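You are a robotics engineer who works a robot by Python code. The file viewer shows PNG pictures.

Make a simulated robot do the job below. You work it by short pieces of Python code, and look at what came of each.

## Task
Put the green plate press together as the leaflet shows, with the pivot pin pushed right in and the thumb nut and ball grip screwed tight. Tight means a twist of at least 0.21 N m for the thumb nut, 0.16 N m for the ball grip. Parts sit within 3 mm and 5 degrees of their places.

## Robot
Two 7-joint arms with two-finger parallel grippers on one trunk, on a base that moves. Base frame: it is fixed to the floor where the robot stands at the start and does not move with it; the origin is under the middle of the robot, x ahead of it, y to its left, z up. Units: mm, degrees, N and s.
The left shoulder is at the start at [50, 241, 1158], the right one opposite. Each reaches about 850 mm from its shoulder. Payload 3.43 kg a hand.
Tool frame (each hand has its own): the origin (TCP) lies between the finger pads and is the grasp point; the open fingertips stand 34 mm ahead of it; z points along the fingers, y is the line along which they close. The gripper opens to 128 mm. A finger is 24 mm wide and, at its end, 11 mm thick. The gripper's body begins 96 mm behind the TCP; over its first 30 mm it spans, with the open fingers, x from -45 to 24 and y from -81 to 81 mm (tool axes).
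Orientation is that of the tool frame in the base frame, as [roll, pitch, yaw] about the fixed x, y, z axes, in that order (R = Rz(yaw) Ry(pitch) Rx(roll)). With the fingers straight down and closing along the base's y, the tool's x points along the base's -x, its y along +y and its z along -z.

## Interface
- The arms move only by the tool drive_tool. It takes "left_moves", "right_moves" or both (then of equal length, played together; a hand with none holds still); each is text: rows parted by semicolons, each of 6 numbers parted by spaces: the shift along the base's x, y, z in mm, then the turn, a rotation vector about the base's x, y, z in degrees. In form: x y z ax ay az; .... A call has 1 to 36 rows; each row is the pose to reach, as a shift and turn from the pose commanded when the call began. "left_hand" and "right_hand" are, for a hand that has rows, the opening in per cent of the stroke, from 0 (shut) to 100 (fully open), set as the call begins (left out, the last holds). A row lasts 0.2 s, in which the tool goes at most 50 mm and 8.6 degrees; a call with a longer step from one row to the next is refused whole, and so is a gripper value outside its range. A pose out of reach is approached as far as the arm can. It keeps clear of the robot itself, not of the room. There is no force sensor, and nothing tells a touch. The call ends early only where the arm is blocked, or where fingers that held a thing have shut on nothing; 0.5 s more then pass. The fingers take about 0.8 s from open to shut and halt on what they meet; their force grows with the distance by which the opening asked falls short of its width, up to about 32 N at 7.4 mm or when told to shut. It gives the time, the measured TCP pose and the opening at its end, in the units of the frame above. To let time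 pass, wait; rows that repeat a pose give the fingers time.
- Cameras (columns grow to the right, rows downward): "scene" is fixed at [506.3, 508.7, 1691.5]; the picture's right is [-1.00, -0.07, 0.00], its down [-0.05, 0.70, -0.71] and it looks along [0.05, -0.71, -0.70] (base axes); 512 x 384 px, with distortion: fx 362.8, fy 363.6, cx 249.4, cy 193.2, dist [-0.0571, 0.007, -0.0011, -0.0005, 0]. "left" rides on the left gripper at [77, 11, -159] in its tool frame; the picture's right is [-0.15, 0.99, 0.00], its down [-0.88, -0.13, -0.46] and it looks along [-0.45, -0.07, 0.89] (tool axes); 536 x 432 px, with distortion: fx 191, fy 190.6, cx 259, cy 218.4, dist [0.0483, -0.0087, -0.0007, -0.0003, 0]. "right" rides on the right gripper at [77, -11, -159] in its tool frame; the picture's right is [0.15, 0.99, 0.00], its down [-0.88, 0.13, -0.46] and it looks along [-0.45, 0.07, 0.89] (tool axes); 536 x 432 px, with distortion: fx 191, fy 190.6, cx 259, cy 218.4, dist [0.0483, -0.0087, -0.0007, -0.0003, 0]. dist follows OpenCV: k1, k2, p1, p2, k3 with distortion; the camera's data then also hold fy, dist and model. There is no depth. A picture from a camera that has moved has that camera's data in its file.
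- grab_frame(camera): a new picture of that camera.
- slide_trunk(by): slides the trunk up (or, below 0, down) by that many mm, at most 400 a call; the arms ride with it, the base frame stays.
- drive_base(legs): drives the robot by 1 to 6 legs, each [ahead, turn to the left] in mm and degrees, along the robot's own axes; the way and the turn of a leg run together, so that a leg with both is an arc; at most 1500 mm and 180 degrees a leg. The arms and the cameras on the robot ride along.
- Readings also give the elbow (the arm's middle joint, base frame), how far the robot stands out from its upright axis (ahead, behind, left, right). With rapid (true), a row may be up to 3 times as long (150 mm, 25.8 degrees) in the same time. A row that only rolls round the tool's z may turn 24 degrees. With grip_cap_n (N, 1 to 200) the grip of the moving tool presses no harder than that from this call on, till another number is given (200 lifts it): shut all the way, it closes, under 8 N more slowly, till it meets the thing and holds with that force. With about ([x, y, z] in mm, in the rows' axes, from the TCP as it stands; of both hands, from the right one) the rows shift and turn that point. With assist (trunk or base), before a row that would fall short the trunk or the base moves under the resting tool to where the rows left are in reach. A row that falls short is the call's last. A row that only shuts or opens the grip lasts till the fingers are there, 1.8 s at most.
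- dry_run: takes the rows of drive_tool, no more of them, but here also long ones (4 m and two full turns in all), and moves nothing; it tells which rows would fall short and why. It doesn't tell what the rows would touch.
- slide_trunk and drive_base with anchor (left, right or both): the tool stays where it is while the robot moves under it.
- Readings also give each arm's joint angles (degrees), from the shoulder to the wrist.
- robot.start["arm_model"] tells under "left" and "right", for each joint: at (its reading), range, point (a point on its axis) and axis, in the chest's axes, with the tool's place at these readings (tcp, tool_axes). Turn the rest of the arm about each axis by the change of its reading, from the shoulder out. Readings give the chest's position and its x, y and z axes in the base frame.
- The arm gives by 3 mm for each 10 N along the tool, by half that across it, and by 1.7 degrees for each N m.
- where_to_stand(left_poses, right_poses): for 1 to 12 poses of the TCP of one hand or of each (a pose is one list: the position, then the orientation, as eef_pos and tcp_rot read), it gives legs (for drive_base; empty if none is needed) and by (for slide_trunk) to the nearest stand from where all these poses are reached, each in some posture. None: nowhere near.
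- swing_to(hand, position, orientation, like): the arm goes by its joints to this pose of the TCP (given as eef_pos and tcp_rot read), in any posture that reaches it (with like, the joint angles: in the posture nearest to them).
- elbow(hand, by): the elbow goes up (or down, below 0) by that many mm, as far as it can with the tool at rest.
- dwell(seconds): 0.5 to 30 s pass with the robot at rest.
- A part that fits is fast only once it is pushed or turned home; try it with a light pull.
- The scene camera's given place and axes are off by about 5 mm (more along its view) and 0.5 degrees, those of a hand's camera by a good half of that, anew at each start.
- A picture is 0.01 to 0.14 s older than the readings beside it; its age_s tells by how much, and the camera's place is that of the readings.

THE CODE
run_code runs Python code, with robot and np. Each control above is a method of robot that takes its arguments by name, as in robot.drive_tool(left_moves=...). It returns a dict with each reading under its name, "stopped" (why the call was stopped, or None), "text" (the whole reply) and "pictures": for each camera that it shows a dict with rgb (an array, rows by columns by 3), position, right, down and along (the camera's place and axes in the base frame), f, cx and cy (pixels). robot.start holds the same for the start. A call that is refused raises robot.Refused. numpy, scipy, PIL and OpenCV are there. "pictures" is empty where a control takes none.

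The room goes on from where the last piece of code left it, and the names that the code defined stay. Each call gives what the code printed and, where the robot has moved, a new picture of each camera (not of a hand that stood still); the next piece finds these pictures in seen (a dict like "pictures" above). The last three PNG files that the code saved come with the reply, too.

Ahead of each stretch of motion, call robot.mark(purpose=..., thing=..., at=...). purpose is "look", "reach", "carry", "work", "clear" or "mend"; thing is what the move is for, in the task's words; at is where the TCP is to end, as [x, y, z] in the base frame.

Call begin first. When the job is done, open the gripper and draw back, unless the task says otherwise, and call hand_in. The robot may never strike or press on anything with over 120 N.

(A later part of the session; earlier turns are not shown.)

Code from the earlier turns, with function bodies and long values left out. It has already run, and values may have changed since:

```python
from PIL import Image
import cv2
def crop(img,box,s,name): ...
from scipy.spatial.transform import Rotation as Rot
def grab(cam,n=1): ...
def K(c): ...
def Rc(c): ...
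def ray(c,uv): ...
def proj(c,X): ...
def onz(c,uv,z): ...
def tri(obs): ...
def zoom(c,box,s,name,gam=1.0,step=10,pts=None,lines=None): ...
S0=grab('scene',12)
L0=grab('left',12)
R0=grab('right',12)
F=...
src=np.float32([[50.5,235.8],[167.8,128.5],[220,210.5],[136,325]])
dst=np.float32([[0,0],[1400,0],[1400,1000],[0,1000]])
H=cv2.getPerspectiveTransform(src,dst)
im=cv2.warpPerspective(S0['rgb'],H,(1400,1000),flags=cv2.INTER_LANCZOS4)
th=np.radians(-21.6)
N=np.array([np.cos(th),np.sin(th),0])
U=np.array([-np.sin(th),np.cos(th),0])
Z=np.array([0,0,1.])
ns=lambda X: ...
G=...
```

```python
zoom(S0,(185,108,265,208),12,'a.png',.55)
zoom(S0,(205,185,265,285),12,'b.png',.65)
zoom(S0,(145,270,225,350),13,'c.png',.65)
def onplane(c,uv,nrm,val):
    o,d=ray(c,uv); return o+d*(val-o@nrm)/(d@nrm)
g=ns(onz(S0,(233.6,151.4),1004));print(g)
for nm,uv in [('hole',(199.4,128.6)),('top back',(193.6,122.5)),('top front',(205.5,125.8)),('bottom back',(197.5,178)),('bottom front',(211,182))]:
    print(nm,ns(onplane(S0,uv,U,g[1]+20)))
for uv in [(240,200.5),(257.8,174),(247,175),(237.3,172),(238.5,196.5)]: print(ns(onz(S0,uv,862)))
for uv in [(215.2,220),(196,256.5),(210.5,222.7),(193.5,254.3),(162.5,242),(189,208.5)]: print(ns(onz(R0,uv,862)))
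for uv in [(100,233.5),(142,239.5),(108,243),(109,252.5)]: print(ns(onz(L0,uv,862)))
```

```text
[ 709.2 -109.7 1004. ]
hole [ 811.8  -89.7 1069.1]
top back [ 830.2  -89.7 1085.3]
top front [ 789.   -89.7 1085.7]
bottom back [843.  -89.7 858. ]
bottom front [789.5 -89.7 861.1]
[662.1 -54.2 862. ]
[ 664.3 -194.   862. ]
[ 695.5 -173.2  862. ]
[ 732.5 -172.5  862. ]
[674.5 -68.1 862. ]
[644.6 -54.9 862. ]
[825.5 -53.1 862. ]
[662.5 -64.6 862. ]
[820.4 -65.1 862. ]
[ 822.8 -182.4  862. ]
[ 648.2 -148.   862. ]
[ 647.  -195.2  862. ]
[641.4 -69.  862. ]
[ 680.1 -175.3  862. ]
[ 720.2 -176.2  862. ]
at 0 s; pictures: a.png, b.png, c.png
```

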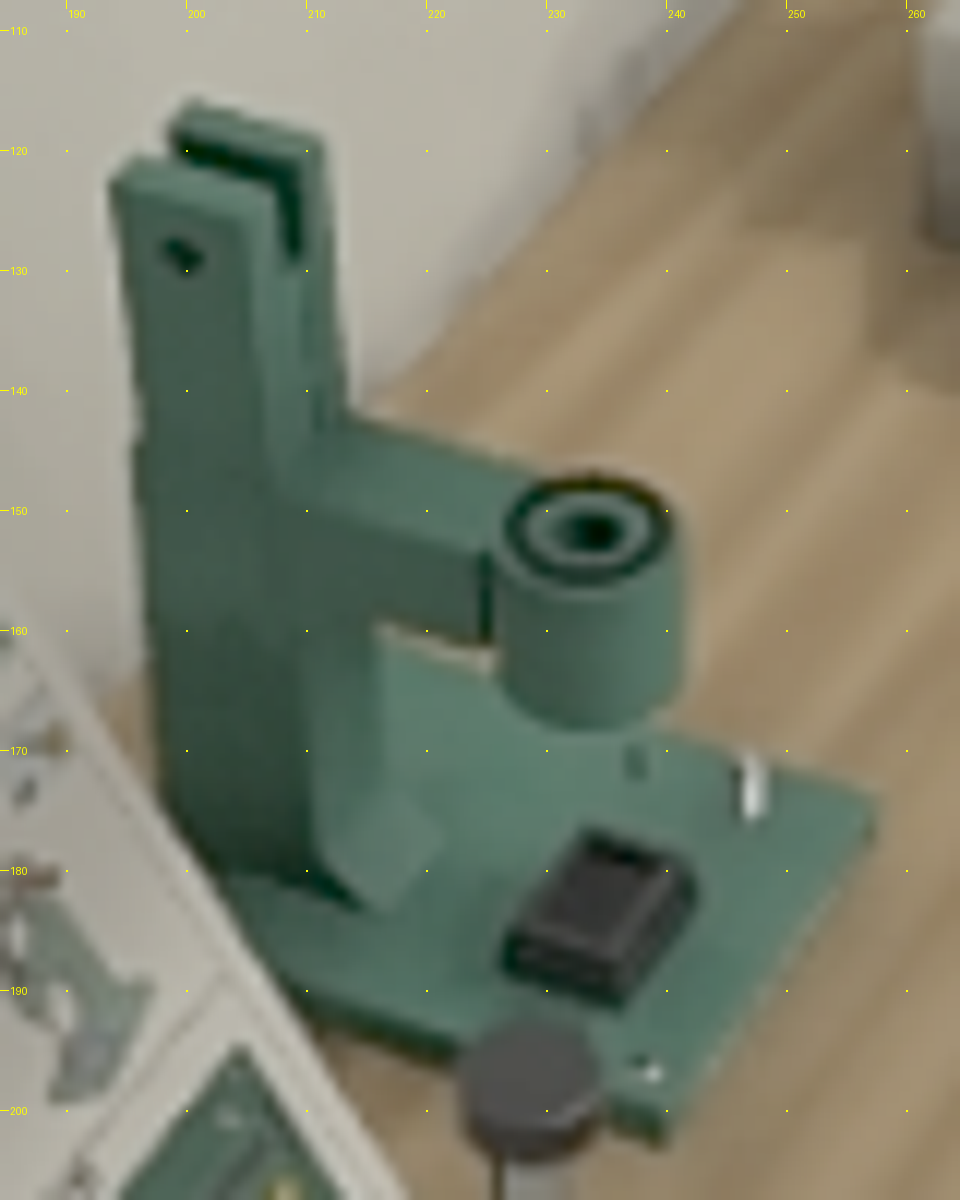

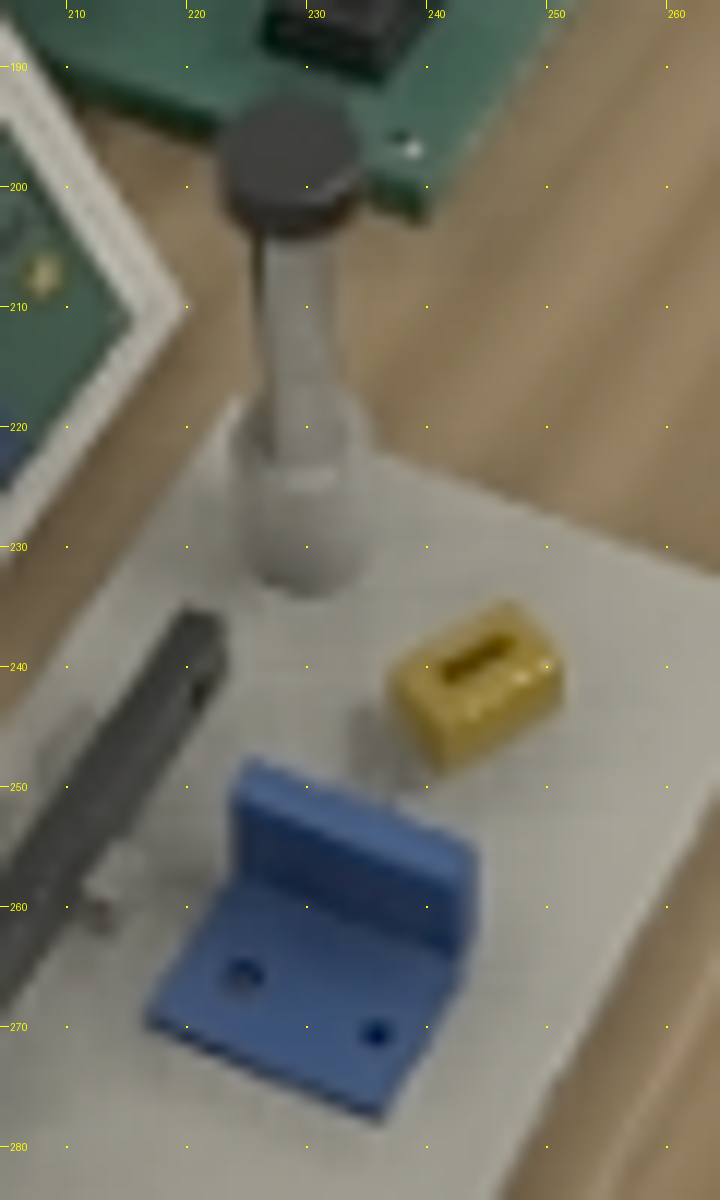

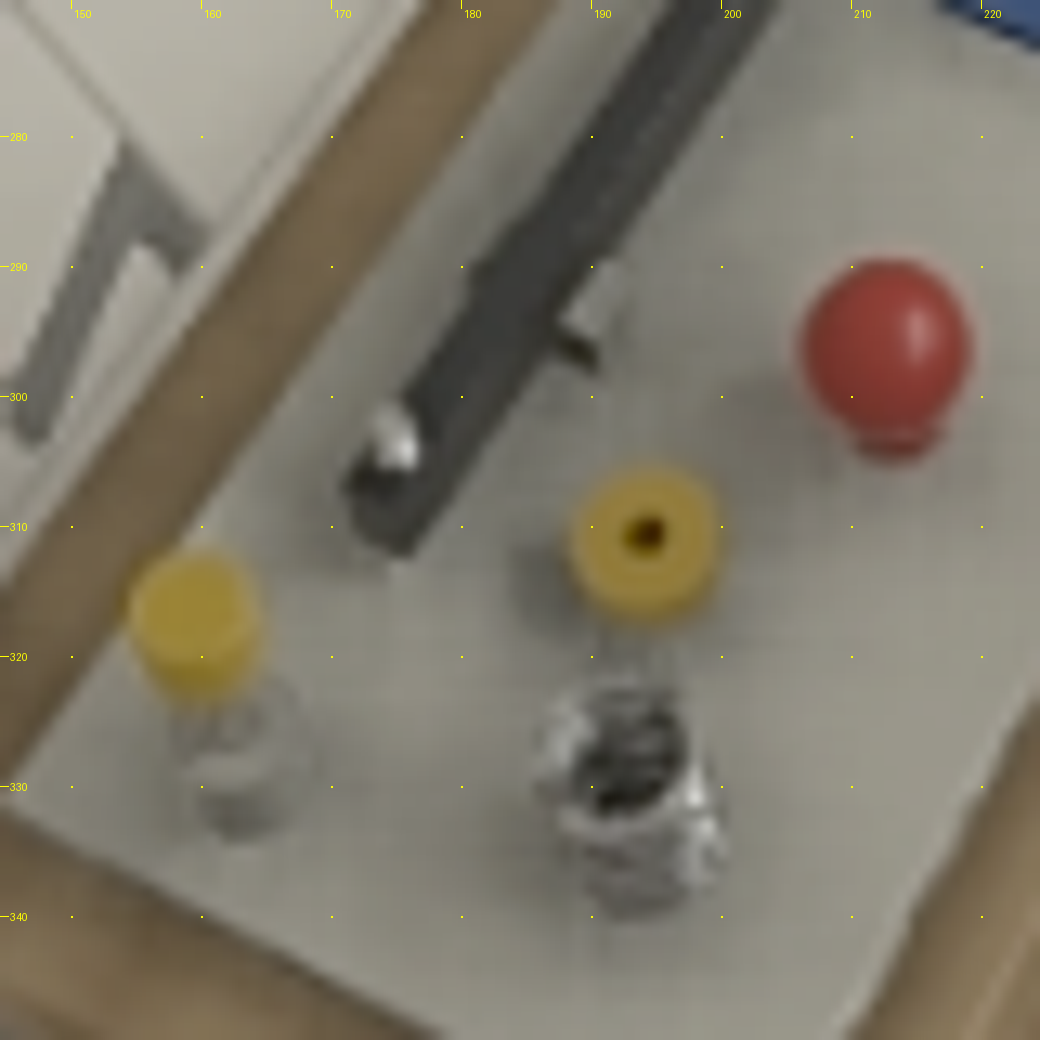

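```python
from scipy.optimize import least_squares
AM=robot.start['arm_model']
def fk(h,q,full=False):
    m=AM[h];R=np.eye(3);t=np.zeros(3);pts=[];axs=[]
    for i in range(7):
        p=np.array(m['point'][i]);a=np.array(m['axis'][i]);a=a/np.linalg.norm(a)
        pts.append(R@p+t);axs.append(R@a)
        Ri=cv2.Rodrigues(a*np.radians(q[i]-m['at'][i]))[0]
        t=t+R@(p-Ri@p);R=R@Ri
    P=R@np.array(m['tcp'])+t;RR=R@np.array(m['tool_axes']).T
    return (P,RR,np.array(pts),np.array(axs)) if full else (P,RR)
def ik(h,P,R,q0,mg=8,it=60):
    lo,hi=np.array(AM[h]['range']).T;q=np.clip(np.array(q0,float),lo+mg,hi-mg)
    for k in range(it):
        p,r,pts,ax=fk(h,q,True)
        e=np.r_[(P-p)/300,cv2.Rodrigues(R@r.T)[0][:,0]]
        if np.linalg.norm(e)<1e-3:break
        J=np.r_[np.cross(ax,p-pts).T/300,ax.T];w=np.ones(7)
        for _ in range(3):
            Jw=J*w;dq=np.degrees(Jw.T@np.linalg.solve(Jw@Jw.T+1e-3*np.eye(6),e))
            bad=((q<=lo+mg+1e-6)&(dq<0))|((q>=hi-mg-1e-6)&(dq>0))
            if not bad.any():break
            w[bad]=0
        dq*=min(1,15/max(abs(dq).max(),1e-9));q=np.clip(q+dq,lo+mg,hi-mg)
    return q,np.linalg.norm(e)
W=lambda n,s,z:n*N+s*U+z*Z
def ori(psi,tilt=0):
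    # psi: direction of tool x (camera side) in bench angles (0=+n,90=+s); tilt>0: hand leans to camera side
    a=np.radians(psi);t=np.radians(tilt);h=np.cos(a)*N+np.sin(a)*U
    z=-np.cos(t)*Z-np.sin(t)*h;x=np.cos(t)*h-np.sin(t)*Z
    return np.array([x,np.cross(z,x),z]).T
KP=[('die',W(552,82,888),ori(215,35)),('die2',W(686,-108,905),ori(180,35)),('fence',W(570,145,895),ori(90,20)),('mid',W(590,-40,1000),ori(0,20)),('fence2',W(703,-150,905),ori(-90,20)),
('nut',W(581,339,890),ori(120)),('nut2',W(685,-175,910),ori(140)),('spring',W(555,385,905),ori(180)),('spring2',W(703,-108,1070),ori(180)),
('ram',W(630,62,1005),ori(180)),('ram2',W(703,-108,1205),ori(180)),('lever',W(626,230,900),ori(90)),('lever2',W(670,-108,1130),ori(180)),
('pin',W(626,406,940),ori(180)),('ball',W(557,290,905),ori(180)),('ball2',W(560,-108,1140),ori(180))]
def evalstand(x,y,hd,zc,verb=False,KP=KP):
    Rb=Rot.from_euler('z',hd,degrees=True).as_matrix();q=np.array(AM['right']['at']);out=[]
    for nm,P,R in KP:
        q2,e=ik('right',Rb.T@(P-[x,y,zc]),Rb.T@R,q,mg=3)
        if verb:print(nm,q2.round(),round(e,3))
        if e>.005:out.append((nm,round(e,2)))
        else:q=q2
    return out
for st in [(170,0,0),(210,0,0),(200,15,8),(210,40,0),(230,80,0),(210,30,15)]:
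    for zc in (1158,1225): print(st,zc,evalstand(*st,zc))
evalstand(210,40,0,1200,True)
# rack pole
o1,d1=ray(S0,(20,205));_,d2=ray(S0,(125,380));n1=np.cross(d1,d2)
for uv in [(300,213),(322,264)]:
    X=onplane(L0,uv,n1,n1@o1);print(X,ns(X))
for a,b in [((124,43),(300,40)),((214,27),(394,73))]: print(tri([(L0,a),(R0,b)]))
```

```text
(170, 0, 0) 1158 [('die', np.float64(0.06)), ('spring', np.float64(0.03)), ('pin', np.float64(0.14))]
(170, 0, 0) 1225 [('nut', np.float64(1.26)), ('spring', np.float64(0.06)), ('pin', np.float64(0.14))]
(210, 0, 0) 1158 [('die', np.float64(0.16)), ('die2', np.float64(0.04)), ('pin', np.float64(0.07))]
(210, 0, 0) 1225 [('die', np.float64(0.05)), ('lever', np.float64(0.01)), ('pin', np.float64(0.08))]
(200, 15, 8) 1158 [('die', np.float64(0.25)), ('die2', np.float64(0.07)), ('nut', np.float64(0.52)), ('nut2', np.float64(0.95)), ('ram2', np.float64(0.03)), ('lever', np.float64(0.04)), ('ball2', np.float64(0.13))]
(200, 15, 8) 1225 [('die', np.float64(0.13)), ('lever', np.float64(0.07))]
(210, 40, 0) 1158 [('die', np.float64(0.2)), ('ball2', np.float64(0.03))]
(210, 40, 0) 1225 [('die', np.float64(0.09)), ('lever', np.float64(0.02))]
(230, 80, 0) 1158 [('die', np.float64(0.27)), ('ball2', np.float64(0.16))]
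(230, 80, 0) 1225 [('die', np.float64(0.15)), ('lever', np.float64(0.05)), ('ball2', np.float64(0.11))]
(210, 30, 15) 1158 [('die', np.float64(0.37)), ('die2', np.float64(0.13)), ('ram2', np.float64(0.28)), ('lever', np.float64(0.2)), ('pin', np.float64(0.45)), ('ball', np.float64(0.21))]
(210, 30, 15) 1225 [('die', np.float64(0.24)), ('die2', np.float64(0.04)), ('lever', np.float64(0.21))]
die [ 105.   36. -144.  141. -157.   63.  -64.] 0.142
die2 [ 116.   90. -141.  138. -146.   66.  -95.] 0.0
fence [  90.   19. -105.  102.  -89.   95.   14.] 0.0
mid [101.  70. -98. 116. -67.  98.  68.] 0.0
fence2 [  93.   90. -106.  101.  -74.   67.  117.] 0.0
nut [ 108.  -10. -130.   74.  124.  -57.  149.] 0.001
nut2 [ 132.   86. -144.  110.   88.  -78.   84.] 0.0
spring [  99.  -13. -115.   65.  110.  -70.   94.] 0.0
spring2 [ 135.   72. -124.  105.  105.  -96.   52.] 0.001
ram [ 124.   47. -123.  117.  107.  -74.   82.] 0.0
ram2 [ 146.   62. -119.   91.  115. -111.   48.] 0.0
lever [ 120.    1. -144.   92.  133.  -44.  169.] 0.0
lever2 [ 161.   67. -143.  108.  116.  -97.   52.] 0.0
pin [ 100.  -20. -121.   40.  123.  -76.   75.] 0.001
ball [ 112.   -2. -127.   91.  116.  -55.   99.] 0.0
ball2 [ 166.   81. -130.  128.  121. -111.   71.] 0.0
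[782.2 297.6 400.5] [617.7 564.6 400.5]
[768.9 291.2 855.1] [607.8 553.8 855.1]
(array([  99. , -117. ,  882.2]), [array([-2.6, -6.1]), array([-1.4,  5.4])])
(array([133.2,  77.1, 954.9]), [array([0.1, 1.1]), array([ 0.5, -0.7])])
at 0 s; pictures: none, as the robot has not moved
```

```python
def corr(c,p):
    d=dict(c);R=Rc(c);R2=cv2.Rodrigues(np.radians(p[3:6]))[0]@R
    d['position']=np.array(c['position'])+R.T@p[:3];d['right'],d['down'],d['along']=R2;return d
def res(p):
    m={id(S0):corr(S0,p[:6]),id(L0):corr(L0,p[6:12]),id(R0):corr(R0,p[12:])};r=[]
    for k,v in F.items():
        ob=[(m[id(c)],uv) for c,uv in v];X,_=tri(ob)
        for c,uv in ob:r+=list((proj(c,X)[0]-uv)/.5)
    return np.r_[r,p/np.array([5,5,8,.5,.5,.5]+[2.5,2.5,4,.25,.25,.25]*2)]
s=least_squares(res,np.zeros(18),loss='soft_l1',diff_step=None,x_scale=1.0,jac='3-point');print(s.x.round(2),s.cost)
Sc,Lc,Rcc=corr(S0,s.x[:6]),corr(L0,s.x[6:12]),corr(R0,s.x[12:]);m={id(S0):Sc,id(L0):Lc,id(R0):Rcc}
for k,v in F.items():
    X,r=tri([(m[id(c)],uv) for c,uv in v]);print(k,ns(X),r)
for uv in [(236.7,240),(247.2,234.3),(251.5,239.5),(241,245.3)]:print('die',ns(onz(Sc,uv,872)))
for uv in [(216.5,268.7),(236,277),(243,264),(223.7,257)]:print('fence',ns(onz(Sc,uv,858)))
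```

```text
[ 3.9  1.8 -4.8 -0.1 -0.6  0.1 -0.4  0.6  0.2  0.   0.1  0.1 -0.1  0.2
  0.8  0.  -0.1 -0.2] 7.41832177308537
ball [550.3 287.2 889.3] [array([-0.1,  0. ]), array([-0.1, -0. ]), array([ 0.1, -0. ])]
nut hole [574.  336.3 879.6] [array([-0. ,  0.1]), array([-0.1, -0. ]), array([0. , 0.1])]
mat FR [499.6  26.9 861.6] [array([-0. , -0.1]), array([ 0.1, -0.3]), array([-0.1,  0.3])]
mat FL [498.1 427.2 860.2] [array([-0.1, -0.1]), array([ 0.1, -0.1])]
mat BR [656.4  26.4 864.4] [array([-0.2, -0.2]), array([ 0.2, -0.2])]
mat BL [661.1 425.7 859.2] [array([-0.3, -0.3]), array([ 0.1, -0.2])]
ram top [620.   60.8 998.8] [array([0.1, 0.1]), array([-0.1,  0.1])]
guide [ 689.3 -103.6 1015. ] [array([ 0. , -0.1]), array([ 0.1, -0.4]), array([0.1, 0.4])]
pin top [618.9 402.2 926.6] [array([0.2, 0.2]), array([-0.1,  0.1])]
base FL [643.4 -54.4 867.2] [array([0.4, 0.4]), array([-0.3,  0.4])]
base FR [ 646.1 -193.7  867.3] [array([0. , 0.3]), array([-0.4,  0.2])]
stud top [ 674.2 -166.1  896.3] [array([-0. , -0.4]), array([ 0.5, -0.2])]
die [559.6  91.2 884.8] [array([-0.1, -0.1]), array([ 0. , -0.1])]
leverstud [618.6 346.9 897.1] [array([0.5, 0.7]), array([-0.2,  0.2]), array([-0.1,  0.2])]
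leaflet BR [687.4   1.9 856.9] [array([-0.2, -0.2]), array([ 0.1, -0.2])]
die [581.4  93.6 872. ]
die [563.4  61.8 872. ]
die [544.1  73.6 872. ]
die [561.9 105.2 872. ]
fence [591.4 195.6 858. ]
fence [531.9 195.8 858. ]
fence [533.4 150.5 858. ]
fence [592.1 153.1 858. ]
at 0 s; pictures: none, as the robot has not moved
```

```python
KP=[('die',W(545,100,895),ori(150,35)),('die2',W(672,-104,910),ori(180,35)),('fence',W(562,165,900),ori(90,20)),('mid',W(590,-40,1060),ori(0,20)),('fence2',W(689,-155,910),ori(-90,20)),
('nut',W(574,336,898),ori(120)),('nut2',W(672,-168,918),ori(140)),('nut3',W(672,-168,918),ori(40)),('spring',W(550,385,910),ori(180)),('spring2',W(689,-104,1080),ori(180)),
('ram',W(620,61,1015),ori(180)),('ram2',W(689,-104,1215),ori(180)),('lever',W(619,230,905),ori(90)),('lever2',W(660,-104,1140),ori(180)),
('pin',W(619,385,935),ori(270,40)),('ball',W(550,287,912),ori(180)),('ball2',W(550,-104,1150),ori(180))]
def evalstand(x,y,hd,zc,verb=False,KP=KP,h='right'):
    Rb=Rot.from_euler('z',hd,degrees=True).as_matrix();out=[]
    for nm,P,R in KP:
        best=None
        for q7 in (-120,0,120):
            q=np.array([100,30,-100,100,-70,90,q7]) if h=='right' else np.array([100,30,-100,100,110,-90,q7])
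            q2,e=ik(h,Rb.T@(P-[x,y,zc]),Rb.T@R,q,mg=3)
            if q2[5]*q[5]<0:e+=1
            if best is None or e<best[1]:best=(q2,e)
            if e<.005:break
        if verb:print(nm,best[0].round(),round(best[1],3))
        if best[1]>.005:out.append((nm,float(round(best[1],2))))
    return out
for st in [(150,0,0),(180,0,0),(170,12,8),(170,40,0),(190,70,0),(200,90,-8)]:
    for zc in (1158,1225): print(st,zc,evalstand(*st,zc))
evalstand(180,40,0,1200,True)
```

```text
(150, 0, 0) 1158 [('spring', 0.07)]
(150, 0, 0) 1225 [('spring', 0.08)]
(180, 0, 0) 1158 [('spring', 0.01)]
(180, 0, 0) 1225 [('spring', 0.02)]
(170, 12, 8) 1158 [('die2', 0.04), ('ball2', 0.08)]
(170, 12, 8) 1225 [('ball2', 0.01)]
(170, 40, 0) 1158 []
(170, 40, 0) 1225 []
(190, 70, 0) 1158 [('ball2', 0.06)]
(190, 70, 0) 1225 []
(200, 90, -8) 1158 []
(200, 90, -8) 1225 []
die [  98.   13. -120.  124. -110.   96.  -16.] 0.0
die2 [  97.   86. -120.  136. -144.   67.  -93.] 0.0
fence [ 101.   10. -118.   93.  -76.   84.    8.] 0.0
mid [ 117.   63. -108.  107.  -59.  101.   66.] 0.0
fence2 [ 101.   87. -114.   99.  -73.   67.  117.] 0.0
nut [  95.   -4. -110.   68.  -77.   73.  -29.] 0.001
nut2 [ 102.   83. -112.  108.  -92.   80.  -94.] 0.0
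nut3 [ 106.   83. -116.  108.  -91.   80.    6.] 0.0
spring [  92.  -13. -105.   57.  -80.   78.  -90.] 0.0
spring2 [ 116.   70. -100.  101.  -79.  102. -127.] 0.0
ram [ 108.   50. -103.  112.  -79.   87.  -97.] 0.0
ram2 [ 141.   59. -114.   86.  -66.  112. -132.] 0.0
lever [  99.   15. -114.   86.  -79.   70.   -2.] 0.0
lever2 [ 122.   70.  -96.  103.  -73.  111. -123.] 0.0
pin [ 108.    7. -132.   84.  -48.   15.  160.] 0.0
ball [  96.    6. -106.   86.  -83.   75.  -80.] 0.0
ball2 [ 143.   78. -108.  124.  -60.  112. -108.] 0.0
at 0 s; pictures: none, as the robot has not moved
```

```python
robot.mark(purpose='reach',thing='die',at=[506,-137,1290])
r=robot.drive_base(legs=[[90,22],[90,-22]]);print(r['text'])
S1=grab('scene',10);L1=grab('left',10);R1=grab('right',10)
zoom(L1,(60,110,340,290),4.5,'a.png',.7)
zoom(R1,(130,120,360,290),5,'b.png',.7)
```

```text
clock: 3.1
left_eef_pos: [527.9, 153.8, 1239.1]
left_tcp_rot: [-179.9, 0.0, -179.9]
left_width: 127.8
left_joint angles: [128.4, 28.7, -79.2, 91.3, 127.9, -115.2, 74.9]
left_elbow: [442.8, 407.5, 1335.7]
right_eef_pos: [504.1, -139.3, 1291.4]
right_tcp_rot: [179.9, 0.0, 179.9]
right_width: 128.0
right_joint angles: [148.4, 34.2, -98.3, 87.6, -40.5, 115.3, -118.5]
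right_elbow: [366.6, -364.5, 1381.6]
trunk travel left (down, up): [-329.0, 72.0]
robot x, y, heading: [169.8, 33.1, -0.3]
stands out: [398.0, 280.0, 438.0, 466.0]
chest position: [174.3, 33.2, 1158.2]
chest axes: [[1.0, -0.0014, -0.0001], [0.0014, 1.0, 0.0002], [0.0001, -0.0002, 1.0]]
at 3 s; pictures: scene, right, left, a.png, b.png
```

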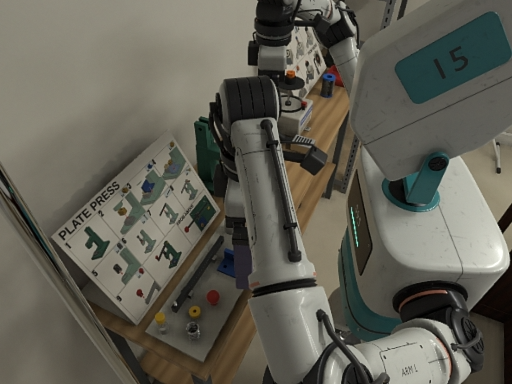

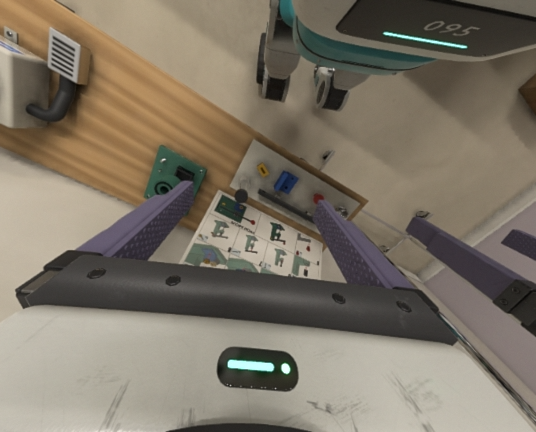

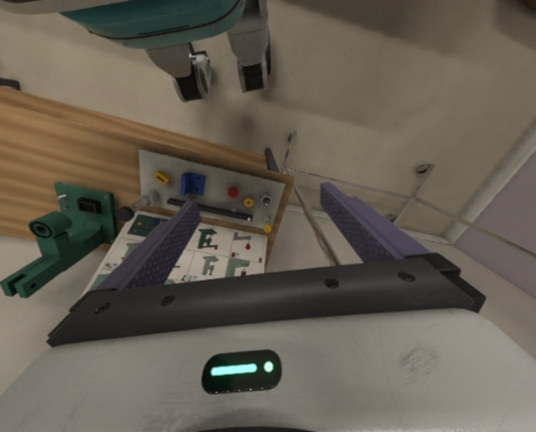

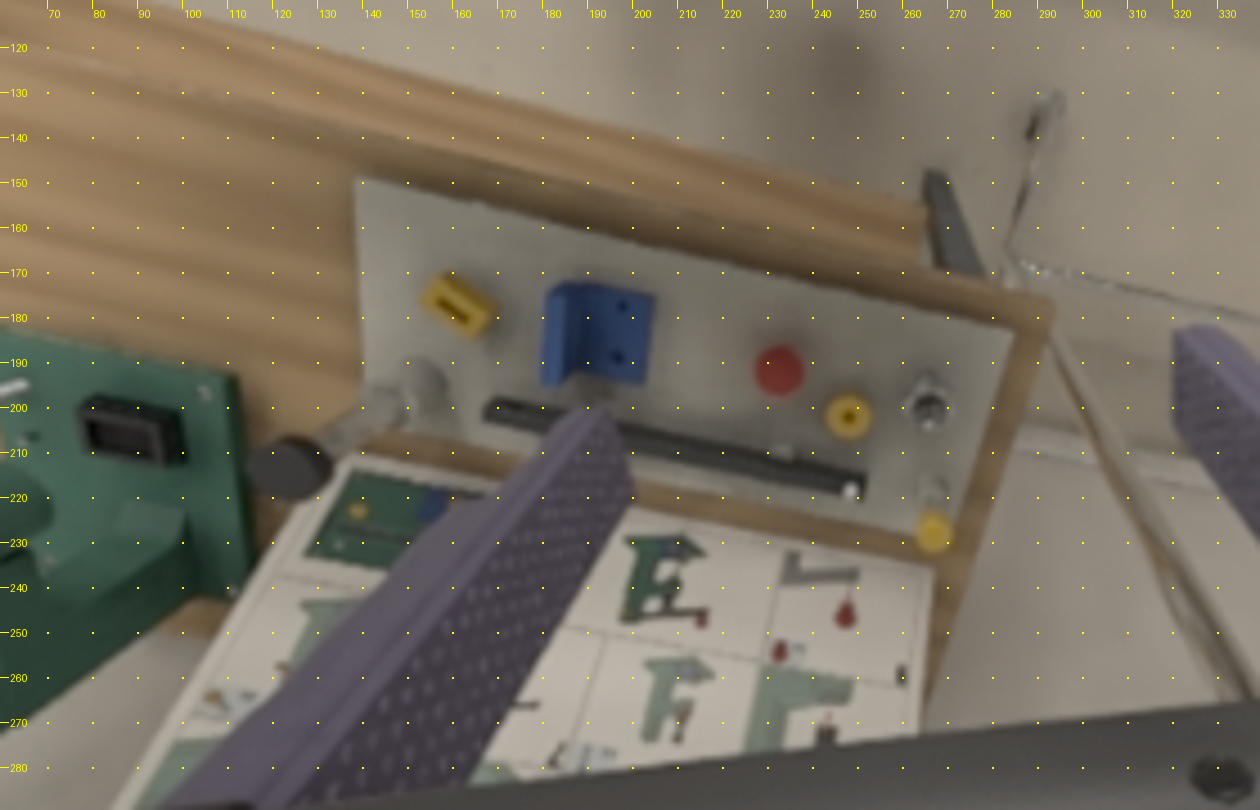

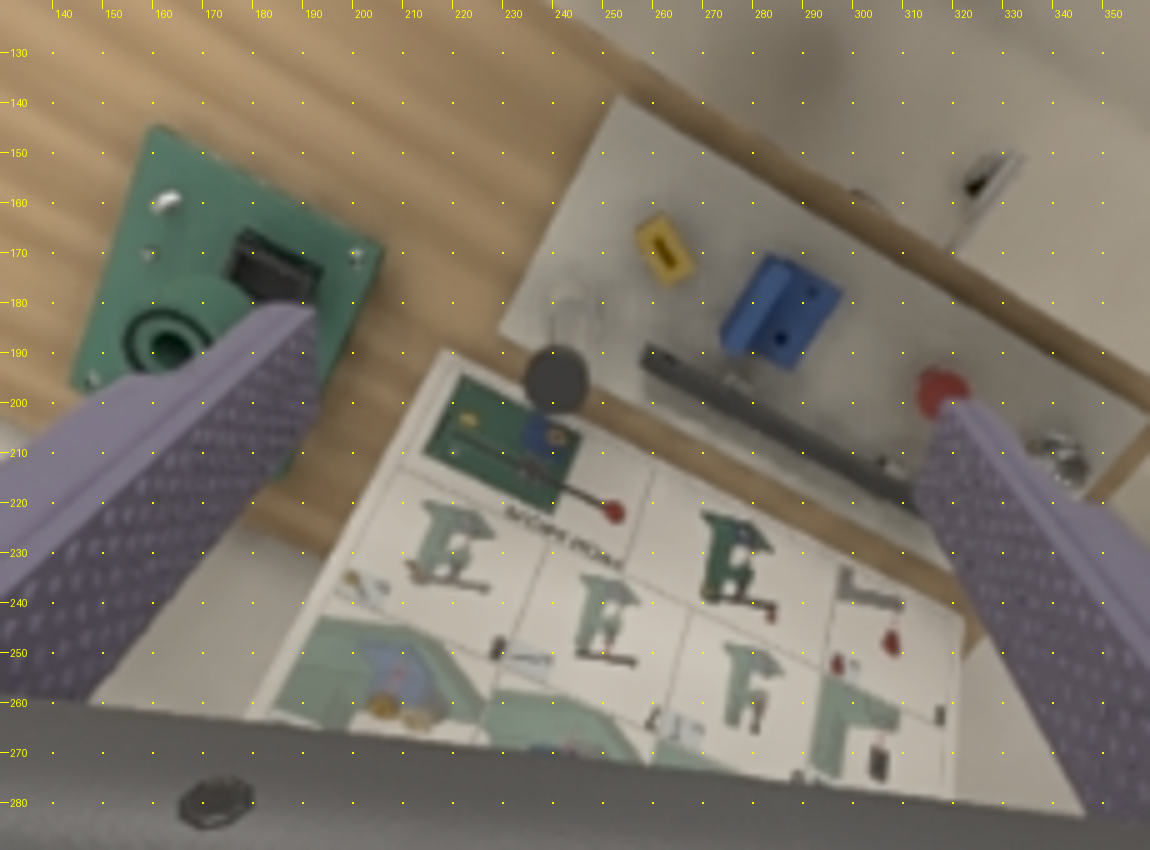

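```python
from scipy.spatial.transform import Slerp
from scipy.ndimage import gaussian_filter1d
last=r
def meas(h,r=None):
    r=r or last
    return np.array(r[h+'_eef_pos'],float),Rot.from_euler('xyz',r[h+'_tcp_rot'],degrees=True).as_matrix()
cmd={h:meas(h) for h in('left','right')}
def dense(h,wps,v,w,roll):
    ps=[cmd[h]]+list(wps);T=[0]
    for (p0,r0),(p1,r1) in zip(ps,ps[1:]):
        a=np.degrees(Rot.from_matrix(r1@r0.T).magnitude())
        T.append(T[-1]+max(np.linalg.norm(p1-p0)/v,a/(roll or w),1e-3))
    return np.array(T),np.array([p for p,_ in ps]),Slerp(T,Rot.from_matrix([x for _,x in ps]))
def plan(moves,v=42,w=8,roll=None,nmin=1):
    D={h:dense(h,wp,v,w,roll) for h,wp in moves.items()}
    n=max(nmin,int(np.ceil(max(d[0][-1] for d in D.values())-1e-6)));out={}
    for h,(T,Ps,sl) in D.items():
        ts=np.linspace(0,T[-1],n+1)[1:].clip(0,T[-1])
        out[h]=[(np.array([np.interp(t,T,Ps[:,i]) for i in range(3)]),sl(t).as_matrix()) for t in ts]
    return out
def rows(h,poses):
    p0,r0=cmd[h]
    return '; '.join(' '.join('%.3f'%x for x in np.r_[p-p0,Rot.from_matrix(R@r0.T).as_rotvec(degrees=True)]) for p,R in poses)
def report(h):
    p,R=meas(h);e=Rot.from_matrix(R@cmd[h][1].T).as_rotvec(degrees=True)
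    print(h,'cmd',ns(cmd[h][0]),'meas-cmd',ns(p-cmd[h][0]),'rot %.2f %.2f %.2f'%tuple(ns(e)),'w',last[h+'_width'],'q',np.round(last[h+'_joint angles']),'chest',last['chest position'][2],'t',last['clock'])
LOG=[]
def go(right=None,left=None,rh=None,lh=None,dry=False,v=42,w=8,roll=None,nmin=1,raw=False,**kw):
    global last
    mv={h:x for h,x in(('right',right),('left',left)) if x is not None}
    pl=mv if raw else plan(mv,v,w,roll,nmin);a={h+'_moves':rows(h,p) for h,p in pl.items()}
    if dry:
        print(len(list(pl.values())[0]),'rows',robot.dry_run(**a)['text']);return pl
    if rh is not None:a['right_hand']=rh/1.28
    if lh is not None:a['left_hand']=lh/1.28
    last=robot.drive_tool(**a,**kw)
    if last['stopped']:print('STOPPED',last['text'])
    for h in pl:
        cmd[h]=pl[h][-1] if not last['stopped'] else meas(h)
        report(h);LOG.append((h,cmd[h],meas(h),last[h+'_joint angles'],last['chest position'],last['chest axes']))
    return last
Rd=ori(150,35);Pd=W(562.7,83.5,880)-Rd[:,2]*(30+85)
park=(np.array([440,400,1060.]),cmd['left'][1])
_=go(right=[(Pd,Rd)],left=[park],dry=True)
```

```text
8 rows every row is in reach
at 3 s; pictures: scene
```

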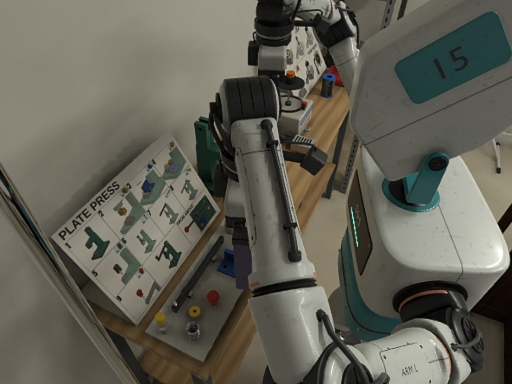

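```python
robot.mark(purpose='reach',thing='die',at=list(Pd+Rd[:,2]*85))
go(right=[(Pd,Rd)],left=[park],rh=58)
S2=grab('scene',8);R2=grab('right',10);R2['cmd']=cmd['right']
zoom(R2,(200,120,380,260),7,'a.png',.7)
zoom(R2,(0,130,200,290),6,'b.png',.7)
```

```text
right cmd [505.6 116.5 974.2] meas-cmd [-0.3 -1.6 -2.2] rot -0.31 -0.05 -0.07 w 58.0 q [ 140.   -3. -124.  126.  -72.   72.  -22.] chest 1158.3 t 5.1
left cmd [ 261.9  533.9 1060. ] meas-cmd [ 1.1 -1.3  0.1] rot -0.15 -0.17 -0.10 w 127.8 q [ 128.   90.  -95.  132.  113. -114.   47.] chest 1158.3 t 5.1
at 5 s; pictures: scene, right, left, a.png, b.png
```

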